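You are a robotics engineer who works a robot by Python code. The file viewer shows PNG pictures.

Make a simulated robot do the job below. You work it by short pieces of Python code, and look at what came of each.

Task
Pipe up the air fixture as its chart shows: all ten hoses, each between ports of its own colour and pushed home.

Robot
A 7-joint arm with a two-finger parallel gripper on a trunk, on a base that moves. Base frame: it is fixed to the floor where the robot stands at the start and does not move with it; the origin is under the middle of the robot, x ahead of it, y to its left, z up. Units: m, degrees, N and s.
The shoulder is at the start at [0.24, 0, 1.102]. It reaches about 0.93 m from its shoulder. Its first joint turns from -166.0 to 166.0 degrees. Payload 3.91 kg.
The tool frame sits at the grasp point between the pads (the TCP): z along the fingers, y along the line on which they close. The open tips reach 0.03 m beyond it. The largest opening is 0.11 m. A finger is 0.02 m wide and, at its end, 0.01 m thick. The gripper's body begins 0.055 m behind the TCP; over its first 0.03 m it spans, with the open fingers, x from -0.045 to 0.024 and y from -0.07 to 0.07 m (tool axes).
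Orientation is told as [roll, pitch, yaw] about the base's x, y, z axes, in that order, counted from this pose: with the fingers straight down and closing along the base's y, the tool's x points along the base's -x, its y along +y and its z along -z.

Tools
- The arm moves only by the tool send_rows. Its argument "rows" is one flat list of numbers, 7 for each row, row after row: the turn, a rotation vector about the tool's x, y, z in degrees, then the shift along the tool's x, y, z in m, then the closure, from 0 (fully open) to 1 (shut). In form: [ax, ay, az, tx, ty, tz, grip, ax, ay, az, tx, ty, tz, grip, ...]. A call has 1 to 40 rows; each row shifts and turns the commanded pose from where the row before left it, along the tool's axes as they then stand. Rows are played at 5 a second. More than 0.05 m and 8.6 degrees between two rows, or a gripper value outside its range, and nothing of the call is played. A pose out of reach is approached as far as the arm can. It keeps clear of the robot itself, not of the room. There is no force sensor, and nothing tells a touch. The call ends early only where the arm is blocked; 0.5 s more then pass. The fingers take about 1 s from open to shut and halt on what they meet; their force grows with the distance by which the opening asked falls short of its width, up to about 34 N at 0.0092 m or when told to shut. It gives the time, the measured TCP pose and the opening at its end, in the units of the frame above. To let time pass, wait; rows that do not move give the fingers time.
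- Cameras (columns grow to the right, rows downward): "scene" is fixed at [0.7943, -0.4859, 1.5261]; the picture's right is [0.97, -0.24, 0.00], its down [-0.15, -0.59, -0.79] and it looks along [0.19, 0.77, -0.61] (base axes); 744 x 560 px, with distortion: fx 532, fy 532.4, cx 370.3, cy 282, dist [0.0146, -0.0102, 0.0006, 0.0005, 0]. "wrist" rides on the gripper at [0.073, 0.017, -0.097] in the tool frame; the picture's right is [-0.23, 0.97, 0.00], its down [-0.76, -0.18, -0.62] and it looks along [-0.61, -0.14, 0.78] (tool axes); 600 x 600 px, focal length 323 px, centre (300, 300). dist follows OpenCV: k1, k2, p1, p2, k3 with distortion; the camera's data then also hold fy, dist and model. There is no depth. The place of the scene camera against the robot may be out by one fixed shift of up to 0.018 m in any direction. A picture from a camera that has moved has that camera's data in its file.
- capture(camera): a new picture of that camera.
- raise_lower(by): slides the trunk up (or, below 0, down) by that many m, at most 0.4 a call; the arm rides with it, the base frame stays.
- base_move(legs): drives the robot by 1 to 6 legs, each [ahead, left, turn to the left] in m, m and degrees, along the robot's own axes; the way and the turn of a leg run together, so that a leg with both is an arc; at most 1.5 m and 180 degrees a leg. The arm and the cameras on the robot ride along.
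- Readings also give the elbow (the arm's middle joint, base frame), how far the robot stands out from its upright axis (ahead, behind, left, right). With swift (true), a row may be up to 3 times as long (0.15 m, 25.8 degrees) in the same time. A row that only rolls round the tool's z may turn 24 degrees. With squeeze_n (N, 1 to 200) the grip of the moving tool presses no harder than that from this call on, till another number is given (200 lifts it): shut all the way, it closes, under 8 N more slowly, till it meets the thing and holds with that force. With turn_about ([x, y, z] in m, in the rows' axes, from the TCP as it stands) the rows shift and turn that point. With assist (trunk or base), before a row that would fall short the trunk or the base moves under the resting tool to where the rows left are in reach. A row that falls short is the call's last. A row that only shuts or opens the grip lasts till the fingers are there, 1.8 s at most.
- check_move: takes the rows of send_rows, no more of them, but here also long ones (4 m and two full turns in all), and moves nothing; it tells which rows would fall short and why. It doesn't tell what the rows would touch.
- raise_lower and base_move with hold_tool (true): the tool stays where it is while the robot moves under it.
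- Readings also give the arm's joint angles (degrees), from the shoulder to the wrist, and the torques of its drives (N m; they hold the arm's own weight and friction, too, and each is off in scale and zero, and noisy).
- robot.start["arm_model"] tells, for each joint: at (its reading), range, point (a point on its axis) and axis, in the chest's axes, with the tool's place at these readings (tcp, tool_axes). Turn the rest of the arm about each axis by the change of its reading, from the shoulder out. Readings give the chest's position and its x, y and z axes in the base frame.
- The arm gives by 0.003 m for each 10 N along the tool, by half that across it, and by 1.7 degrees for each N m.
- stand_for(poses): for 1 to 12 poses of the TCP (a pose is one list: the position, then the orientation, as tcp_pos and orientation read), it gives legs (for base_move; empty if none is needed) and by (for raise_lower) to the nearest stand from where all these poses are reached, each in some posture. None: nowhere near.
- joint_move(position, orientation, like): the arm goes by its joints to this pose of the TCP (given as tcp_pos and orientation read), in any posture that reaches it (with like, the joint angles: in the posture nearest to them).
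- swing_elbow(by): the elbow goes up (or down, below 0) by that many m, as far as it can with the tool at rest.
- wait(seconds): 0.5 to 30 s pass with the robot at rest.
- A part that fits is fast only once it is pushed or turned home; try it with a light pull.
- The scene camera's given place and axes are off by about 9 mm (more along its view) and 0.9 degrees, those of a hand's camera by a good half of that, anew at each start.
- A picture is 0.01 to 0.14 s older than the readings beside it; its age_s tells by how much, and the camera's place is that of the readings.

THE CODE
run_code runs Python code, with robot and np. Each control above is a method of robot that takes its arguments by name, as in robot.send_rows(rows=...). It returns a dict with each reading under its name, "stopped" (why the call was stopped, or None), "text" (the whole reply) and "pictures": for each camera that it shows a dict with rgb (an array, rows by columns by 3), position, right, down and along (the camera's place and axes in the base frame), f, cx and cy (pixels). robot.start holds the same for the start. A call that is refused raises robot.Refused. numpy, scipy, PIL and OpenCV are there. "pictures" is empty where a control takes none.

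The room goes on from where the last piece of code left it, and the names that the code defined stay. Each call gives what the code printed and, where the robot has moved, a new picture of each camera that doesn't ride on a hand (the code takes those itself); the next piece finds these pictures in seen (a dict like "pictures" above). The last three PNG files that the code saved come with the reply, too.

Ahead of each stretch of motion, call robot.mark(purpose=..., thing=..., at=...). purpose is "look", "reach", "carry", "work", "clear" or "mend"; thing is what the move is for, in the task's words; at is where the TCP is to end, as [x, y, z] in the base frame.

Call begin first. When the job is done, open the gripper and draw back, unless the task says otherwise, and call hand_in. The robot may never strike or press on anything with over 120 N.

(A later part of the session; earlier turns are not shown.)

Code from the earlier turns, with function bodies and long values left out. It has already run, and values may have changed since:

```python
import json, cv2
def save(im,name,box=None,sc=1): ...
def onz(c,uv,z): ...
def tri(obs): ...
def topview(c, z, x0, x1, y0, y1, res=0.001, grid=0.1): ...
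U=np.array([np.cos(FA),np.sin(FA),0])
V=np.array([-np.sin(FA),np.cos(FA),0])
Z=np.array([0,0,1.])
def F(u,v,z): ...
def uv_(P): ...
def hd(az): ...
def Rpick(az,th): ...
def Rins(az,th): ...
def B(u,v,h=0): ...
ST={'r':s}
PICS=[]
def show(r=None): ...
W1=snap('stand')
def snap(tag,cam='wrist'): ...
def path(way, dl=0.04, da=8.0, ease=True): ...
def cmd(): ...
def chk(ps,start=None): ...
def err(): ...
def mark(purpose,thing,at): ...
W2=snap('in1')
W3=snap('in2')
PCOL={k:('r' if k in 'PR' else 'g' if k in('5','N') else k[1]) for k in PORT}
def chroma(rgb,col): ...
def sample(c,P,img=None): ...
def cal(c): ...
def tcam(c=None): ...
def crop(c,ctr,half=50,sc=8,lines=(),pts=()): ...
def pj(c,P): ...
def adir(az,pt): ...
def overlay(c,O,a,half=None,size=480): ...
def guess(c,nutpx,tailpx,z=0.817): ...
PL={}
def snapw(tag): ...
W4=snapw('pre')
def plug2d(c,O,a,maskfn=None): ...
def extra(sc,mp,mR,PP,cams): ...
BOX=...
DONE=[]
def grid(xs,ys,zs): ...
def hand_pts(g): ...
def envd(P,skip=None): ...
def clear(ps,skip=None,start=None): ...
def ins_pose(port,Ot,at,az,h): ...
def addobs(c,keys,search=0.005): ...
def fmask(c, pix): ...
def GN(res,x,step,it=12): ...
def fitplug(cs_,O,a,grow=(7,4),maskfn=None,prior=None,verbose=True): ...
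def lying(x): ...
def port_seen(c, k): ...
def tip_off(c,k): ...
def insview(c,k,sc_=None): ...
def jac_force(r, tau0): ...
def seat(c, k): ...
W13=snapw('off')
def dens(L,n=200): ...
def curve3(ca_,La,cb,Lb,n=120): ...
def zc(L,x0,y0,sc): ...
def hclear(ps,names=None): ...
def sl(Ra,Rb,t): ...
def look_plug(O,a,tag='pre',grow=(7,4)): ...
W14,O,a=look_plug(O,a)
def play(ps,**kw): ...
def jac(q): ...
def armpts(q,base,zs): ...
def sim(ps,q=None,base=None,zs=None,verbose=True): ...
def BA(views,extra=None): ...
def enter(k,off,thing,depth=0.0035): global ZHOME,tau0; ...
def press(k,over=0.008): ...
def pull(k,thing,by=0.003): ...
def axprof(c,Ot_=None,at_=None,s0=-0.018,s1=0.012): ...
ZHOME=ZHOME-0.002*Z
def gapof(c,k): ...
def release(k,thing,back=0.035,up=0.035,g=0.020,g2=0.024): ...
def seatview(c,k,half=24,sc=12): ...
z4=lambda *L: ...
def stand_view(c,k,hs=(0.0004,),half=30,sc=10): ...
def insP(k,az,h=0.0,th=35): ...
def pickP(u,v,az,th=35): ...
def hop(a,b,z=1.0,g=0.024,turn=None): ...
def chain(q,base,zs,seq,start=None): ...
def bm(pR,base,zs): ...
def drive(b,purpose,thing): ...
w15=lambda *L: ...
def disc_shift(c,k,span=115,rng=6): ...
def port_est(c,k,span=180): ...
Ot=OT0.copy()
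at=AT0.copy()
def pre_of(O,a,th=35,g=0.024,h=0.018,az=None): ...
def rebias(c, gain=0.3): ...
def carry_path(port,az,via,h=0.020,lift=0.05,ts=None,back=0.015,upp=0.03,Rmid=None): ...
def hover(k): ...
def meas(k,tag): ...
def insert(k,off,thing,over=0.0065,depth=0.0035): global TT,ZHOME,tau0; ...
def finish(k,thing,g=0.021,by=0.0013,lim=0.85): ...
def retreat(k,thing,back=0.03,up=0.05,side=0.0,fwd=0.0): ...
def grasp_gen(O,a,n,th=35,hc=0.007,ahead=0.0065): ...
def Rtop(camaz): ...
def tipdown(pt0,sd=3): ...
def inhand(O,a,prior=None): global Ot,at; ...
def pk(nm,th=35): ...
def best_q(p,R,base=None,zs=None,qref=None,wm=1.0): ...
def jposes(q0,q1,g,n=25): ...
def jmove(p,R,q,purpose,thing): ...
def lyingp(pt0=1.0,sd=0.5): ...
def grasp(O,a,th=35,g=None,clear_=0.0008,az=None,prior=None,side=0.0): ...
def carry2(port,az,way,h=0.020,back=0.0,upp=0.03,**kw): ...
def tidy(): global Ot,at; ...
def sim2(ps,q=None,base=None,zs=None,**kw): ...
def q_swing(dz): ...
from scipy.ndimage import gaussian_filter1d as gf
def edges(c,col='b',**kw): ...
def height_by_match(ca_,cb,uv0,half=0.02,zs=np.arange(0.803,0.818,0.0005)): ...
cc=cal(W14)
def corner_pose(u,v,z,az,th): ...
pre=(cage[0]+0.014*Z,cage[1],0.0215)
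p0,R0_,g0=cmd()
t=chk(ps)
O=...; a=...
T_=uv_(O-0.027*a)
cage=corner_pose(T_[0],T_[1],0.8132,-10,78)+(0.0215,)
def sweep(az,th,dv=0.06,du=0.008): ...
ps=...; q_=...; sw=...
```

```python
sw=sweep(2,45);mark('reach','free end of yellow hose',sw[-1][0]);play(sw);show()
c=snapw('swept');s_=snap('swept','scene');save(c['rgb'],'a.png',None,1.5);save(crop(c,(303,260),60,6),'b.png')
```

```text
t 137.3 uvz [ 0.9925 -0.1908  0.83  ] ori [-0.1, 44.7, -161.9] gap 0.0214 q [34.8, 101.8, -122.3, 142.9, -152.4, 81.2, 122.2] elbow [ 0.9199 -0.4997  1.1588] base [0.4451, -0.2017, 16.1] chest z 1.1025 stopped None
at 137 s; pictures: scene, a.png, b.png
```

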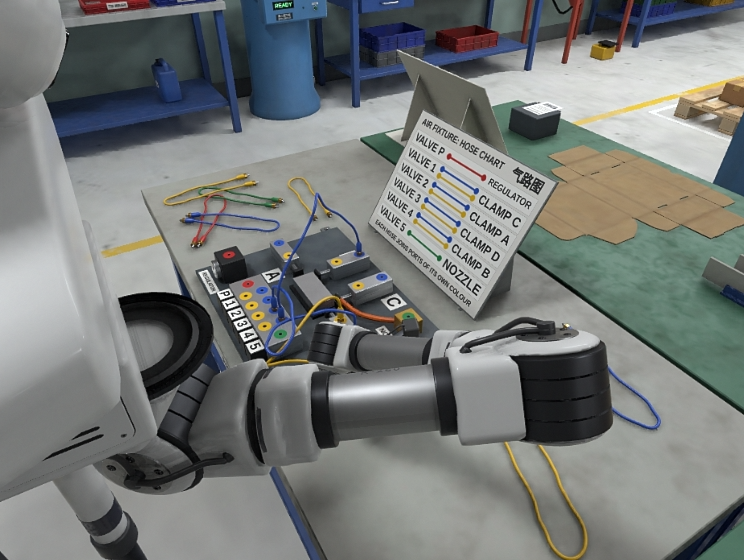

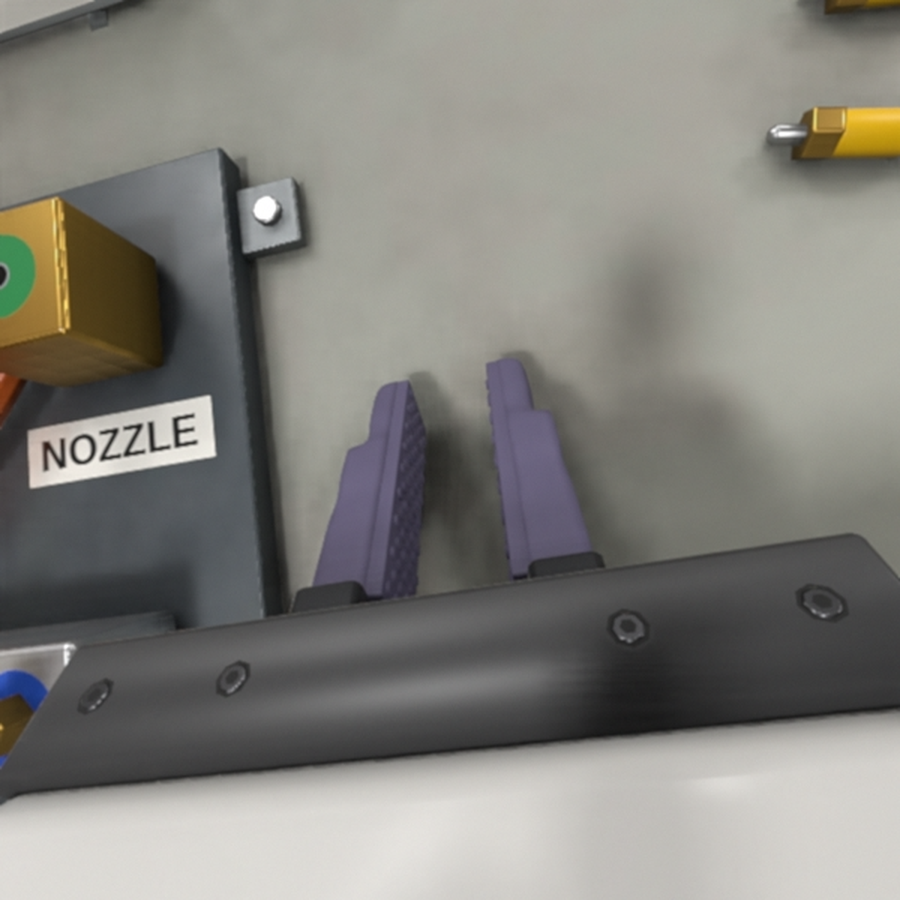

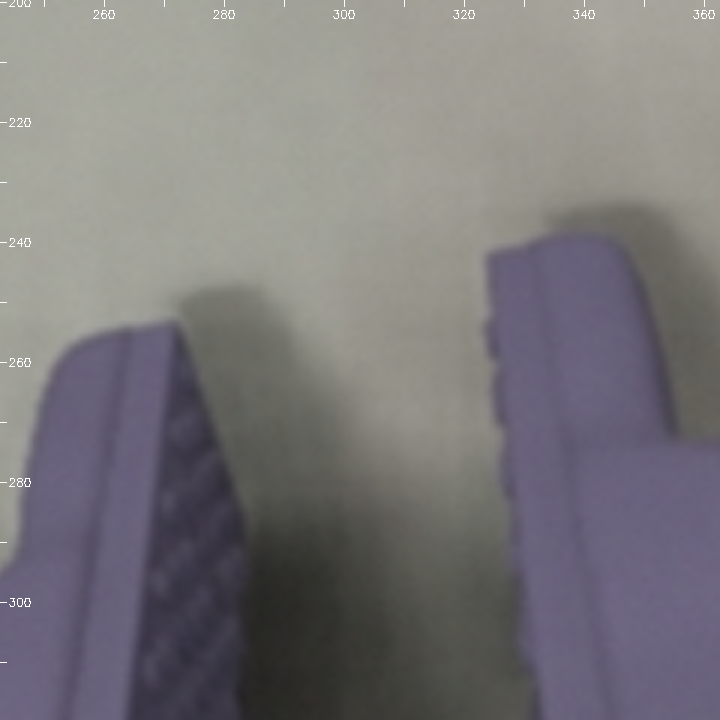

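```python
p0,R0_,g0=cmd();e=(F(1.02,-0.21,0.93),Rpick(5,92),0.0215)
ps=path([cmd(),(p0+F(0.01,-0.004,0.035),sl(R0_,e[1],.35),g0),e],dl=0.03);sim(ps);clear(ps);t=chk(ps);print(t)
if t.startswith('every'):
    mark('mend','free end of yellow hose',e[0]);play(ps);show()
c=snapw('find');s_=snap('find','scene');save(c['rgb'],'a.png',None,1.5)
```

```text
n 7 q [ 43. 112. -98. 118. -72.  74.  65.] margin 4 (j4 row 0) maxstep 15 arm clear 133 ('fore', 'Db', 0) elbow [ 0.88 -0.52  1.23]
clear {'fing': (9, 'box0', 0), 'body': (32, 'box5', 0), 'cam': (139, 'Db', 0), 'wrist': (86, 'Db', 0)} of 7
every row is in reach
t 139.2 uvz [ 1.0188 -0.2095  0.9319] ori [0.1, -2.2, -158.8] gap 0.0214 q [44.0, 106.3, -94.7, 118.0, -75.6, 79.3, 66.7] elbow [ 0.8848 -0.5343  1.201 ] base [0.4451, -0.2017, 16.1] chest z 1.1019 stopped None
at 139 s; pictures: scene, a.png
```

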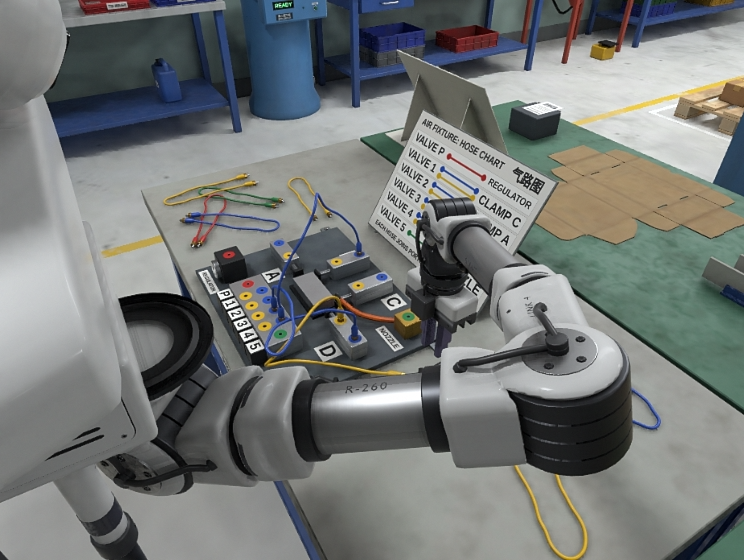

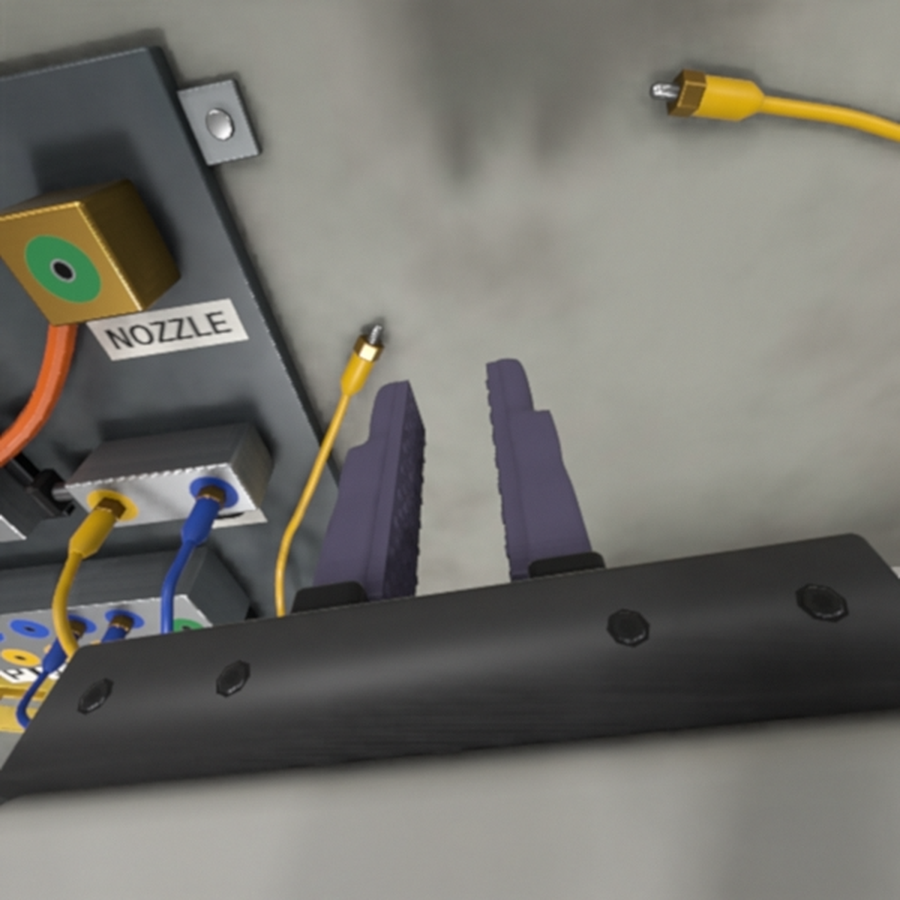

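```python
cW=cal(c);cS=cal(s_)
O,a=guess(cW,*w15((368,347),(346,397)),z=0.8065);O,a=fitplug([cW],O,a,prior=lambda x:np.array([(x[2]-0.8064)/0.0002,(x[4]+5)/5]),maskfn=fmask);PL['f']=(O,a)
save(np.hstack([overlay(cW,O,a,size=720),crop(s_,(320,345),60,6)]),'a.png')
for ps_,pw in(((345,371),(300,510)),((330,366),(284,560)),((310,363),(280,610))):
    best=min(((np.abs(tri([(cS,(x,y)),(cW,w15(pw)[0])])[1]).sum(),x,y) for x,y in dens([(290,361),(305,362),(320,363.5),(335,366.5),(350,372),(365,377)],40)));print(pw,np.round(best,1),uv_(tri([(cS,best[1:]),(cW,w15(pw)[0])])[0]))
for th in(40,50,60):
    pg,Rg,n=grasp_gen(O,a,Z,th,hc=0.0055);print(th,uv_(pg),uv_(Rg[:,2]),bm((pg,Rg),ST['r']['robot x, y, heading'],1.10));clear([(pg,Rg,0.0215)])
```

```text
O [ 0.9933 -0.1673  0.8064] az,pitch [-37.5  -6.6] sd [0.2 0.2 0.2] [0.4 1.1] shift []
(300, 510) [  1.4 337.  367.1] [ 0.8956 -0.0992  0.8202]
(284, 560) [  0.8 313.7 362.8] [ 0.861  -0.0779  0.8298]
(280, 610) [  1.3 290.  361. ] [ 0.8231 -0.0638  0.8416]
40 [ 0.9674 -0.1474  0.8311] [ 0.5454 -0.4187 -0.7261] 14
clear {'fing': (2, 'box0', 0), 'body': (-4, 'Db', 0), 'cam': (89, 'Db', 0), 'wrist': (37, 'Db', 0)} of 1
50 [ 0.9696 -0.149   0.8332] [ 0.4371 -0.3355 -0.8345] 17
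clear {'fing': (2, 'box0', 0), 'body': (1, 'Db', 0), 'cam': (104, 'Db', 0), 'wrist': (42, 'Db', 0)} of 1
60 [ 0.9723 -0.1511  0.8344] [ 0.3155 -0.2422 -0.9175] 18
clear {'fing': (2, 'box0', 0), 'body': (11, 'Db', 0), 'cam': (120, 'Db', 0), 'wrist': (52, 'Db', 0)} of 1
at 139 s; pictures: a.png
```

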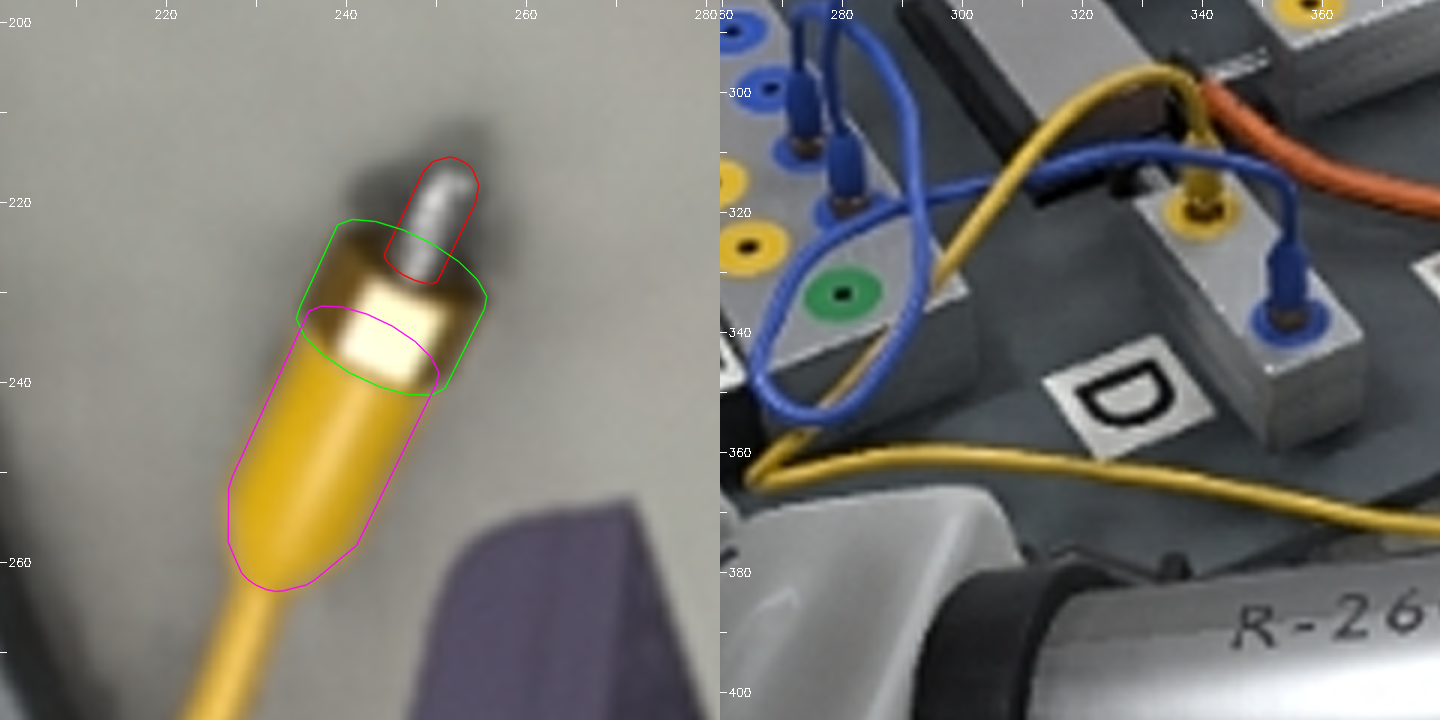

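```python
def mind(p,R,g,part='body'): return round(envd(p+hand_pts(g)[part]@R.T)[0]*1000)
for th in(45,50,55,60):
    print(th,[(az,mind(*grasp_gen(O-0.016*a+0.016*adir(az,-6.6),adir(az,-6.6),Z,th,hc=0.0055)[:2],0.022)) for az in(-50,-37,-25,-15,-5)])
for th in(55,60):
  for bb in((0.37,-0.32),(0.25,-0.3),(0.19,-0.28)):
    print(th,bb,[(az,bm(insP('3y',az,0.03,th),B(*bb),1.10)) for az in(-30,-15,0,15,30)])
```

```text
45 [(-50, -4), (-37, -3), (-25, -5), (-15, 0), (-5, 3)]
50 [(-50, -5), (-37, 1), (-25, -3), (-15, 1), (-5, 1)]
55 [(-50, -4), (-37, 6), (-25, 0), (-15, -3), (-5, 3)]
60 [(-50, 2), (-37, 11), (-25, 6), (-15, -5), (-5, 7)]
55 (0.37, -0.32) [(-30, 7), (-15, 7), (0, 9), (15, 10), (30, 4)]
55 (0.25, -0.3) [(-30, 9), (-15, 10), (0, 13), (15, 13), (30, 8)]
55 (0.19, -0.28) [(-30, 10), (-15, 12), (0, 15), (15, 15), (30, 11)]
60 (0.37, -0.32) [(-30, 7), (-15, 6), (0, 6), (15, 9), (30, 4)]
60 (0.25, -0.3) [(-30, 7), (-15, 8), (0, 10), (15, 13), (30, 7)]
60 (0.19, -0.28) [(-30, 10), (-15, 11), (0, 14), (15, 15), (30, 7)]
at 139 s; pictures: none, as the robot has not moved
```

```python
TH=60
pg,Rg,n=grasp_gen(O,a,Z,TH,hc=0.0058,ahead=0.006);pre=(pg+0.016*Z-0.004*V,Rg,0.0215)
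p0,R0_,g0=cmd()
ps=path([cmd(),(pre[0]+F(0.012,-0.02,0.03),sl(R0_,Rg,.8),g0),pre],dl=0.03);q_,m,cl=sim(ps);clear(ps);t=chk(ps);print(t)
for az2 in(15,0):
    e=insP('3y',az2,0.02,TH)
    for via,Rv in(((0.93,-0.08,0.99),Rins(-100,15)),((0.92,-0.04,0.99),Rins(-90,25))):
        ps2=path([pre,(pre[0]+0.05*Z,Rg,0),(F(*via),Rv,0),(F(0.80,0.05,0.97),Rins(az2-25,50),0),e+(0,)]);sim(ps2,q_);print(chk(ps+ps2)[:150])
if t.startswith('every'):
    mark('reach','free end of yellow hose',pre[0]);play(ps);show()
    c=snapw('pre');O,a=fitplug([cal(c)],O,a,prior=lambda x:np.array([(x[2]-0.8064)/0.0002,(x[4]+6.5)/2]),maskfn=fmask)
    save(np.hstack([cv2.resize(c['rgb'],(720,720),interpolation=cv2.INTER_CUBIC),overlay(cal(c),O,a,half=60,size=720)]),'a.png')
```

```text
n 8 q [  23.  108. -111.  129. -103.   81.  145.] margin 12 (j2 row 4) maxstep 12 arm clear 117 ('fore', 'Db', 7) elbow [ 0.94 -0.43  1.2 ]
clear {'fing': (18, 'box0', 7), 'body': (16, 'Db', 7), 'cam': (133, 'Db', 7), 'wrist': (67, 'Db', 7)} of 8
every row is in reach
n 34 q [ -32.  110. -119.  134. -124.  108.  -28.] margin 0 (j6 row 27) maxstep 10 arm clear 136 ('fore', 'Db', 0) elbow [ 0.89 -0.11  1.21]
every row is in reach
n 34 q [ -32.  110. -119.  134. -125.  108.  -28.] margin 0 (j6 row 22) maxstep 10 arm clear 136 ('fore', 'Db', 0) elbow [ 0.89 -0.11  1.21]
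every row is in reach
n 32 q [ -37.  110. -120.  125. -111.  111.  -21.] margin 0 (j6 row 24) maxstep 10 arm clear 136 ('fore', 'Db', 0) elbow [ 0.87 -0.09  1.21]
every row is in reach
n 32 q [ -37.  110. -120.  125. -111.  111.  -21.] margin 0 (j6 row 24) maxstep 10 arm clear 136 ('fore', 'Db', 0) elbow [ 0.87 -0.09  1.21]
every row is in reach
t 141.3 uvz [ 0.9717 -0.1555  0.8505] ori [0.1, 23.5, 158.9] gap 0.0214 q [24.3, 105.2, -109.2, 129.7, -105.0, 84.5, 144.1] elbow [ 0.9446 -0.4326  1.1876] base [0.4451, -0.2017, 16.1] chest z 1.1024 stopped None
O [ 0.9939 -0.1671  0.8062] az,pitch [-37.8  -6.9] sd [0.1 0.1 0.2] [0.2 0.6] shift []
at 141 s; pictures: scene, a.png
```

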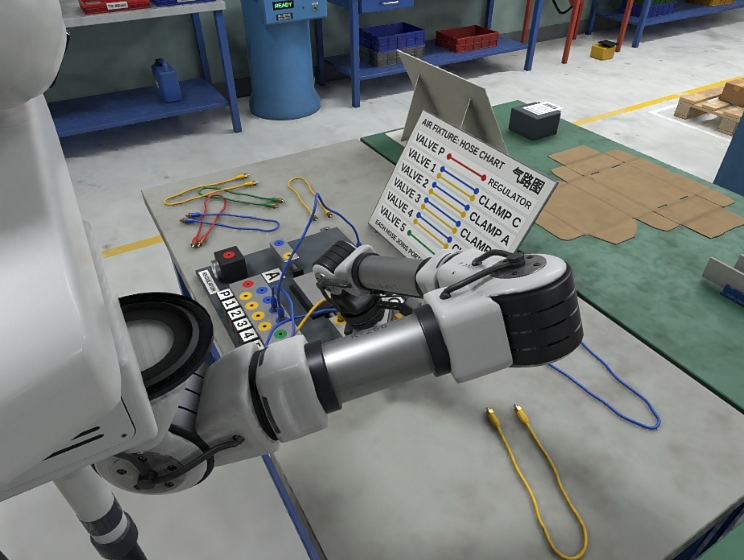

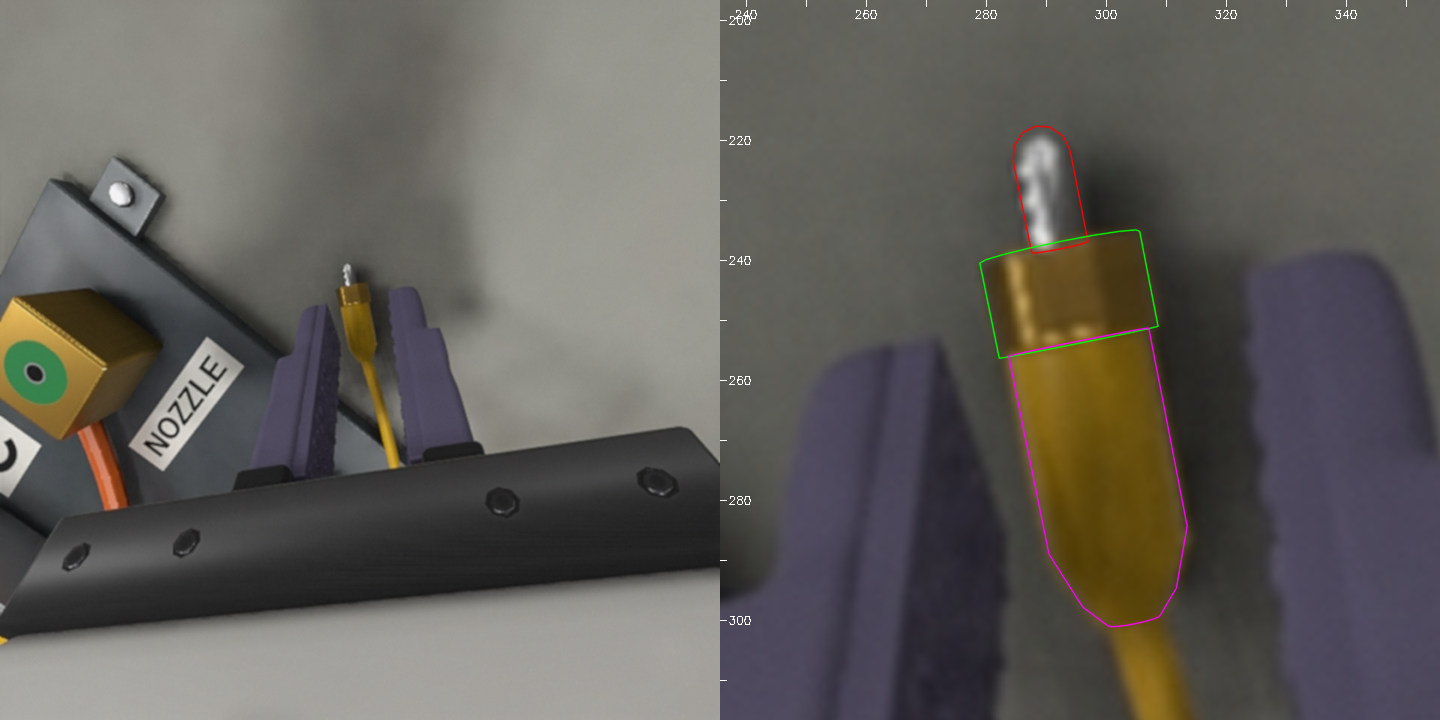

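```python
pg,Rg,n=grasp_gen(O,a,Z,TH,hc=0.0072,ahead=0.0055);clear([(pg,Rg,0.0215)])
mark('reach','free end of yellow hose',pg)
play(path([cmd(),(pg+0.008*Z,Rg,0.0215),(pg,Rg,0.0215)],dl=0.008)+[(pg,Rg,0)]);show()
W=inhand(O,a,lambda x:np.array([(x[2]-0.8063)/0.0002,(x[4]+6.8)/1.5]));tidy()
e=ins_pose('3y',Ot,at,10,0.02)
ps=path([cmd(),(pg+F(0.012,-0.012,0.045),Rg,0),(F(0.925,-0.10,0.995),Rins(-95,20),0),(F(0.80,0.02,0.985),Rins(-20,48),0),(e[0]+0.025*Z-0.012*hd(10),e[1],0),e+(0,)]);sim(ps);clear(ps);print(chk(ps))
```

```text
clear {'fing': (0, 'box0', 0), 'body': (10, 'Db', 0), 'cam': (120, 'Db', 0), 'wrist': (50, 'Db', 0)} of 1
t 143.0 uvz [ 0.9716 -0.1519  0.8336] ori [0.0, 23.1, 158.6] gap 0.0125 q [23.1, 103.3, -111.1, 128.4, -106.6, 83.8, 144.8] elbow [ 0.9508 -0.4264  1.1716] base [0.4451, -0.2017, 16.1] chest z 1.1024 stopped None
O [ 0.9936 -0.1679  0.8061] az,pitch [-38.2  -3.1] sd [0.1 0.1 0.2] [0.1 0.4] shift []
in hand [13.4 -0.2 35.4] [0.8971 0.0068 0.4417] theta 63.8
n 34 q [ -37.  110. -122.  130. -120.  112.  -23.] margin 0 (j6 row 23) maxstep 10 arm clear 117 ('fore', 'Db', 0) elbow [ 0.87 -0.09  1.21]
clear {'fing': (19, 'box0', 0), 'body': (16, 'Db', 0), 'cam': (73, 'box0', 33), 'wrist': (67, 'Db', 0)} of 34
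every row is in reach
at 143 s; pictures: scene, b.png
```

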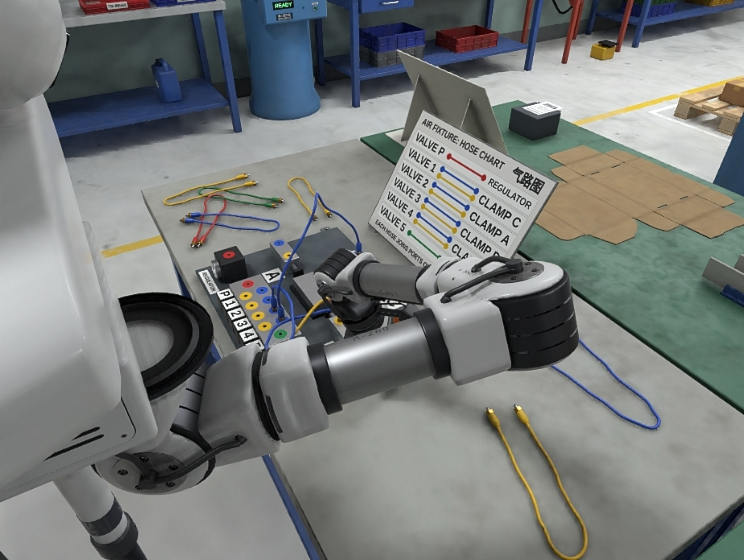

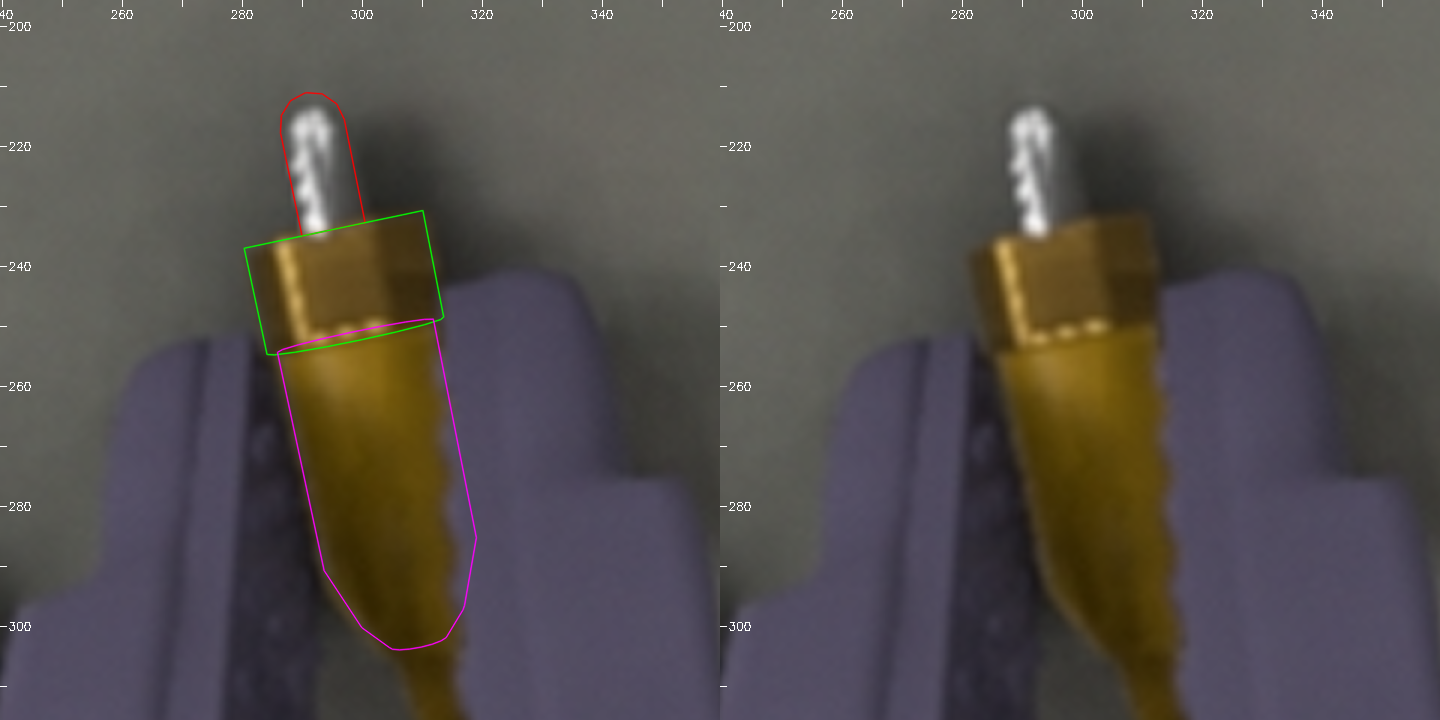

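```python
at=np.array([np.sin(np.radians(62.5)),0.003,np.cos(np.radians(62.5))]);Ot=Ot-0.0003*at
e=ins_pose('3y',Ot,at,10,0.02)
ps=path([cmd(),(pg+F(0.012,-0.012,0.045),Rg,0),(F(0.925,-0.11,0.985),Rins(-95,20),0),(F(0.80,0.0,0.975),Rins(-20,48),0),(e[0]+0.025*Z-0.012*hd(10),e[1],0),e+(0,)]);sim(ps);clear(ps);t=chk(ps);print(t)
if t.startswith('every'):
    mark('carry','yellow hose to valve 3',ps[-1][0]);r=play(ps);show();print(err());c,o=hover('3y')
```

```text
n 34 q [ -36.  110. -121.  131. -120.  111.  -24.] margin 0 (j6 row 25) maxstep 10 arm clear 117 ('fore', 'Db', 0) elbow [ 0.87 -0.09  1.21]
clear {'fing': (19, 'box0', 0), 'body': (16, 'Db', 0), 'cam': (76, 'box0', 33), 'wrist': (67, 'Db', 0)} of 34
every row is in reach
t 150.3 uvz [0.7877 0.0607 0.9014] ori [-0.5, -62.6, 26.6] gap 0.0125 q [-36.8, 111.4, -121.9, 130.6, -119.2, 110.1, -23.2] elbow [ 0.8669 -0.0924  1.2182] base [0.4436, -0.1989, 16.4] chest z 1.102 stopped None
(array([-0.4076,  0.1241,  1.314 ]), array([ 0.1545, -0.1004,  0.0147]))
port 3y shift px [0. 0.] contrast 34 est-map [0. 0. 0.]
tip-port [-0.4 -0.  11. ] tilt [0.1 0. ]
at 150 s; pictures: scene, a.png
```

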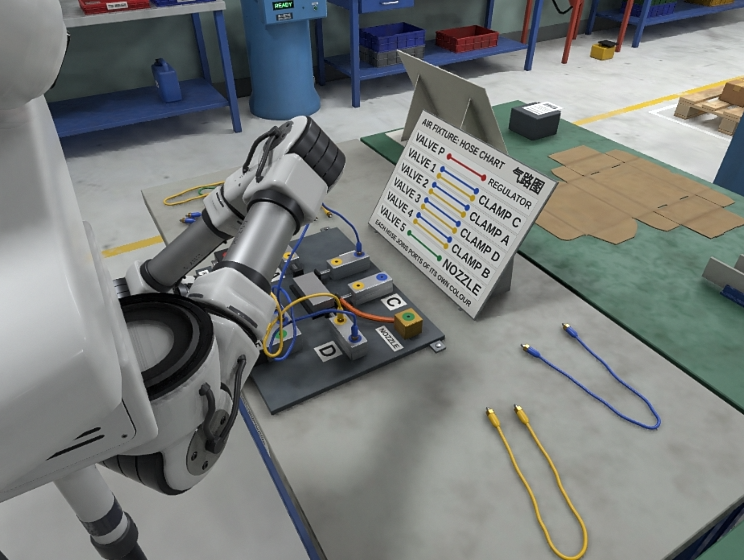

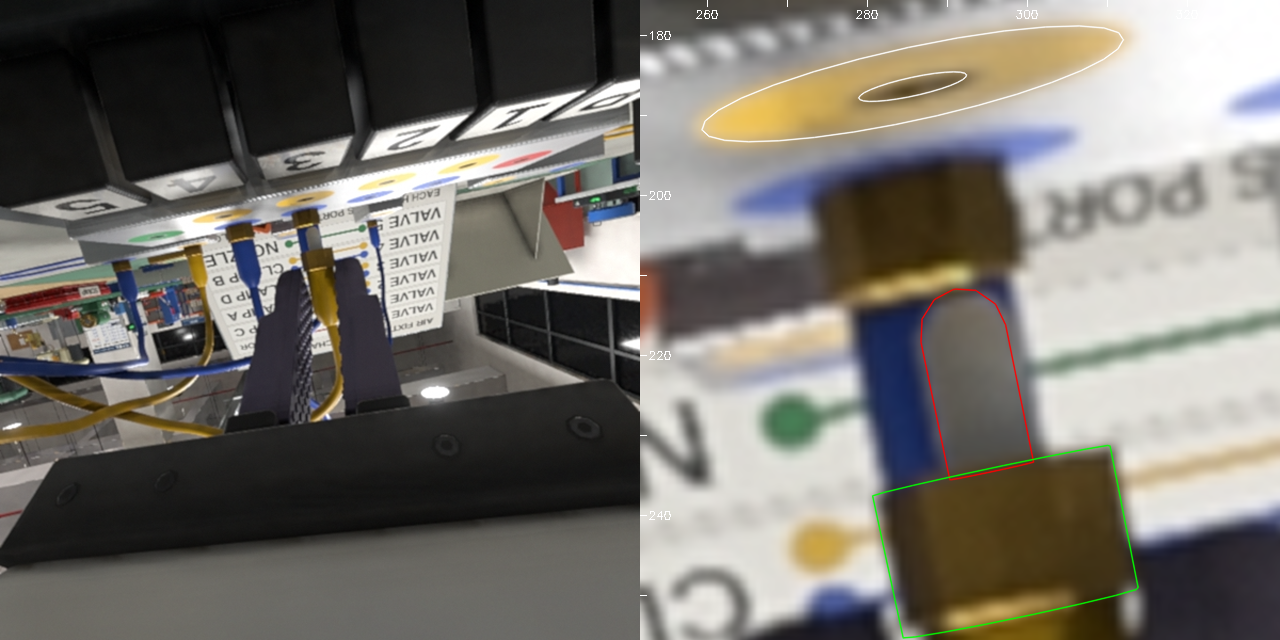

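```python
seat1=seat
def seat2(c,k):
    tc=tcam(c);ch=chroma(c['rgb'],PCOL[k]);e1=np.cross(at,[0,1,0]);e1/=np.linalg.norm(e1);e2=np.cross(at,e1);hs=np.arange(-0.004,0.012,0.0001);v=[]
    for h in hs:
        Pp=Ot+at*h+np.array([y*e2+x*e1 for y in(-.0095,-.0085,.0085,.0095) for x in(-.003,0,.003)]);u=np.float32(pj(tc,Pp));v.append(cv2.remap(ch,u[None,:,0],u[None,:,1],cv2.INTER_LINEAR).mean())
    v=gf(np.array(v),3);i=np.argmax(v);m=(abs(hs-hs[i])<0.002)&(v>v[i]*0.6);return round(float((hs[m]*v[m]).sum()/v[m].sum())*1000,1)
def seat(c,k): return seat2(c,k) if at[0]>0.8 else seat1(c,k)
ok=insert('3y',o,'yellow hose into valve 3',over=0.0075)
```

```text
enter err [-0.  -0.6 -0.3] force [ 0.8 -0.6  2.7] seat 7.1 edges [-0.1, -0.1] GAP 7.2 fingers 0.0125
press err [-0.8 -0.8  7.3] force [ 2.  -1.5 17.9] seat -3.6 edges [-0.1, -0.4] GAP -3.35 fingers 0.0125
at 153 s; pictures: scene, a.png
```

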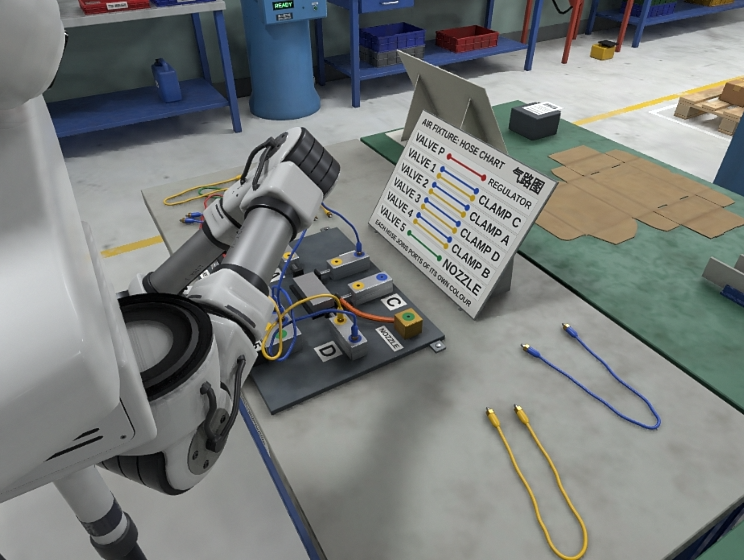

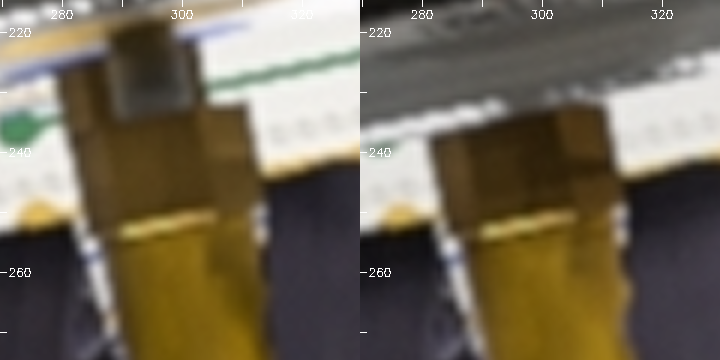

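```python
cp=PICS[-1]
def shift_between(c1,c2,box):
    x0,y0,x1,y1=box;A=c1['rgb'][y0:y1,x0:x1].mean(-1).astype(np.float32);Bm=c2['rgb'][y0:y1,x0:x1].mean(-1).astype(np.float32)
    w=np.eye(2,3,dtype=np.float32);_,w=cv2.findTransformECC(A,Bm,w,cv2.MOTION_TRANSLATION,(3,100,1e-5),None,3);return w[:,2].round(2)
Rr=cmd()[1];mark('work','light pull on yellow hose at valve 3',ZHOME+0.0015*Z)
play(path([cmd(),(ZHOME+0.0013*Z,Rr,0)],dl=0.005));c,f,sg,gp=meas('3y','pull')
save(np.hstack([crop(cp,(297,235),30,10),crop(c,(297,235),30,10)]),'a.png')
```

```text
pull err [-0.4 -0.7 -1.1] force [ 2.9  0.6 -0.1] seat -0.9 edges [-0.1, -0.4] GAP -0.65 fingers 0.0125
at 154 s; pictures: scene, a.png
```

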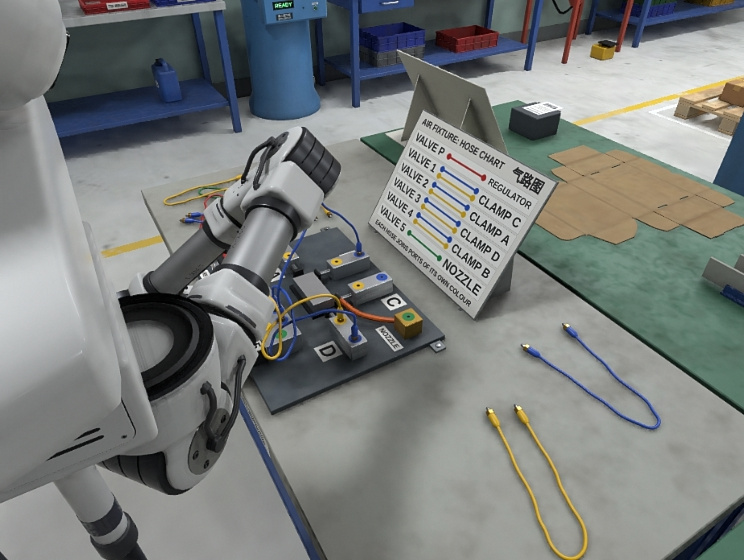

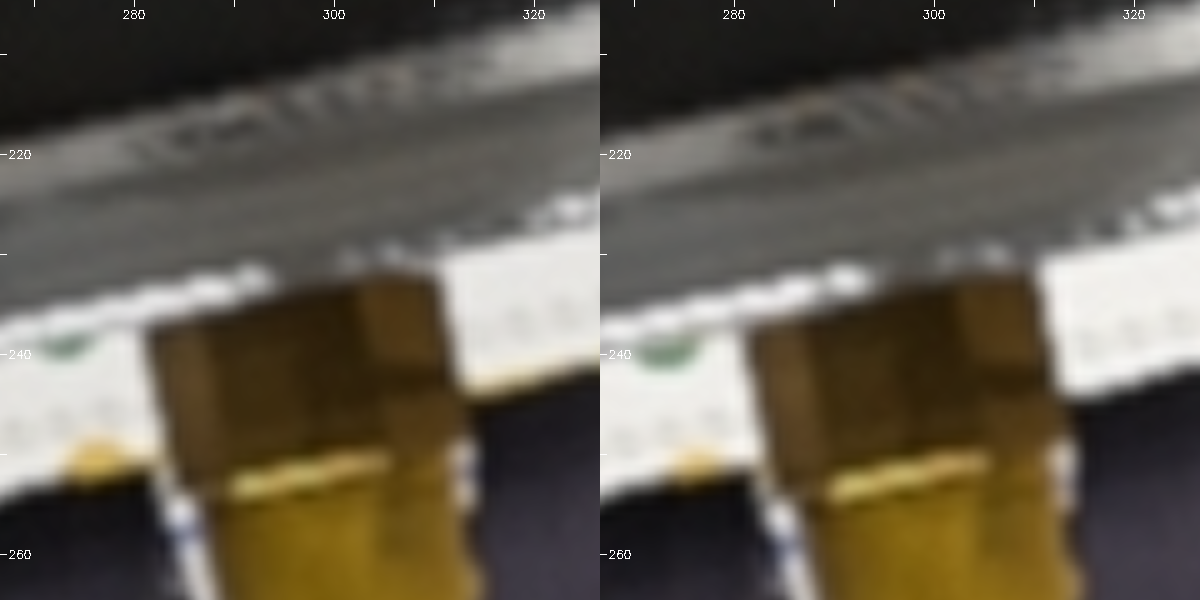

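```python
mark('clear','yellow hose at valve 3',cmd()[0]);play([(cmd()[0],Rr,0.020)]);DONE.append('3y');c=snapw('open');c['cmd']=None
save(np.hstack([crop(c,(297,235),30,10),crop(c,(230,250),60,5)]),'a.png')
s_=snap('open','scene');cS=cal(s_)
for nm,n,t in[('B3a',(524.5,347),(540,357)),('B3b',(565,326),(577,336)),('Y1a',(490,412),(497,427)),('Y1b',(518.5,408),(527,421))]:
    O,a=guess(cS,n,t,z=0.806);print(nm,end=' ');PL[nm]=fitplug([cS],O,a,prior=lyingp(1,1))
save(np.hstack([overlay(cS,*PL[k],size=360) for k in('B3a','B3b','Y1a','Y1b')]),'b.png')
```

```text
B3a O [ 1.2295 -0.2172  0.8061] az,pitch [101.4   1. ] sd [0.6 0.5 0.1] [1.8 1. ] shift []
B3b O [ 1.337  -0.2137  0.8061] az,pitch [83.6  1. ] sd [0.7 0.5 0.1] [1.8 1. ] shift []
Y1a O [ 1.0745 -0.3015  0.8061] az,pitch [75.2  0.9] sd [0.4 0.6 0.1] [1. 1.] shift []
Y1b O [ 1.1187 -0.3199  0.8061] az,pitch [76.3  0.9] sd [0.4 0.6 0.1] [1.1 1. ] shift []
at 154 s; pictures: scene, a.png, b.png
```

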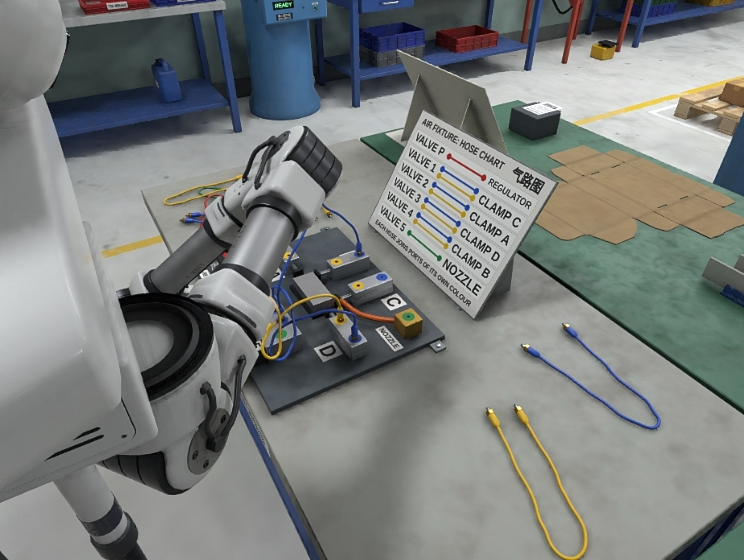

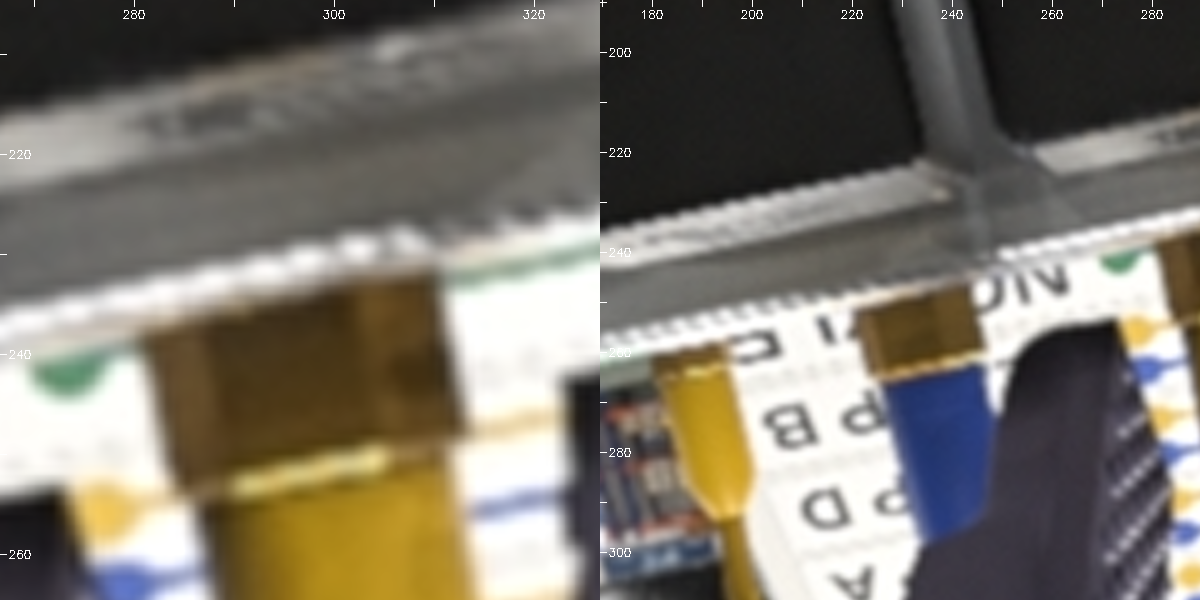

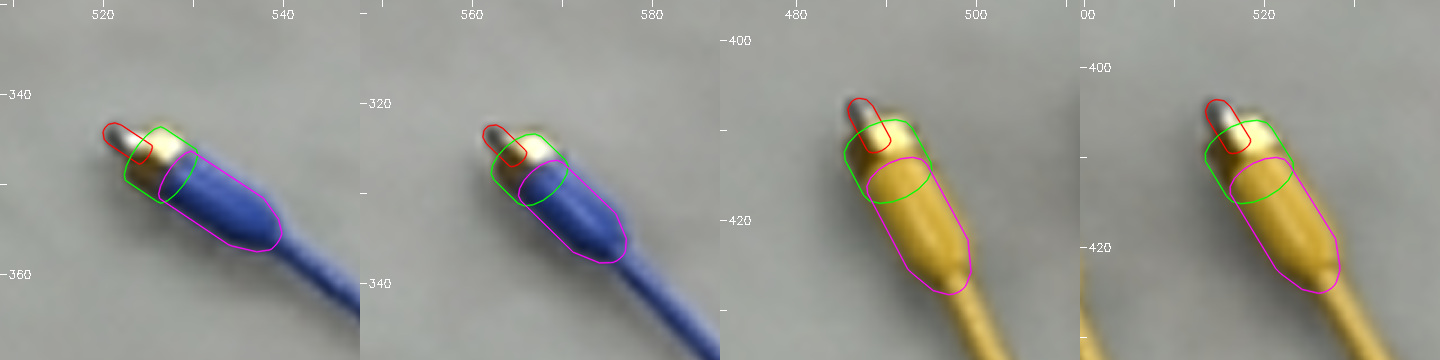

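```python
import inspect
c=snap('s','scene'); w=snap('w','wrist')
save(c['rgb'] if isinstance(c,dict) else c,'scene_now.png',None,2) if False else None
names=['snap','snapw','cal','save','crop','overlay','cmd','path','play','chk','sim','clear','mark','pre_of','look_plug','rebias','fitplug','grasp','tidy','carry_path','carry2','hover','insert','finish','retreat']
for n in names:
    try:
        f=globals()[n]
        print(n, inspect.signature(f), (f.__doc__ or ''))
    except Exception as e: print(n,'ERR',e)
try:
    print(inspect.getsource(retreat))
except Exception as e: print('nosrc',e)
```

```text
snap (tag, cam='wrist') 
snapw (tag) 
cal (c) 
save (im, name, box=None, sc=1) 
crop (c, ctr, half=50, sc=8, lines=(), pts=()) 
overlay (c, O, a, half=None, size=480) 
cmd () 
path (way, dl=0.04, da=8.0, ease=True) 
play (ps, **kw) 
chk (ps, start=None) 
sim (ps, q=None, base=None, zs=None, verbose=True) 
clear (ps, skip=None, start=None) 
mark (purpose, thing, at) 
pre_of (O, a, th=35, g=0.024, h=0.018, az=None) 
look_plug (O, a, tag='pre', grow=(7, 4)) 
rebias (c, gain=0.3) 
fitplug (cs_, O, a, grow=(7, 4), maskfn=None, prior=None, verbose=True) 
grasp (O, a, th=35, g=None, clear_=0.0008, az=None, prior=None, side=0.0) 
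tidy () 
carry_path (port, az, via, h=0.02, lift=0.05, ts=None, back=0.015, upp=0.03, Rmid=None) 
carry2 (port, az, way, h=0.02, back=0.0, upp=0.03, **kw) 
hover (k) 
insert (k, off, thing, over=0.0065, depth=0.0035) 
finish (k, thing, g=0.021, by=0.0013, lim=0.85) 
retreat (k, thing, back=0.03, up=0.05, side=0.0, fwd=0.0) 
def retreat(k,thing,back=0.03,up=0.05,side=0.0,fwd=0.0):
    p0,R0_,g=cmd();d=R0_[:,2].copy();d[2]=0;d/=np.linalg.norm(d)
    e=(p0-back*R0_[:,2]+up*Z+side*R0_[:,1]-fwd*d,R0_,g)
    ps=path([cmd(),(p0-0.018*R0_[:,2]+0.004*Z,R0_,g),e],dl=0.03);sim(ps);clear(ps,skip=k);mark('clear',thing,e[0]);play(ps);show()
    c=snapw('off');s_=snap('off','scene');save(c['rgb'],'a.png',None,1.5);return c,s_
at 154 s; pictures: none, as the robot has not moved
```

```python
print(BOX)
save(c['rgb'],'a.png',None,2); save(w['rgb'],'b.png',None,1.5)
```

```text
[(0.72, 1.45, -0.64, 0.79, 0.8013), (0.757, 1.115, -0.1235, 0.327, 0.8115), (0.765, 0.866, -0.026, 0.186, 0.854), (0.775, 0.85, 0.235, 0.29, 0.87), (0.925, 0.957, 0.204, 0.293, 0.8505), (0.928, 0.96, -0.093, -0.006, 0.8505), (1.005, 1.093, 0.132, 0.164, 0.8505), (1.005, 1.093, 0.037, 0.069, 0.8505), (1.042, 1.075, -0.093, -0.06, 0.85), (0.912, 0.972, 0.035, 0.165, 0.848), (0.96, 1.05, -0.07, 0.05, 0.845), (1.3, 1.36, 0.06, 0.14, 0.98)]
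at 154 s; pictures: a.png, b.png
```

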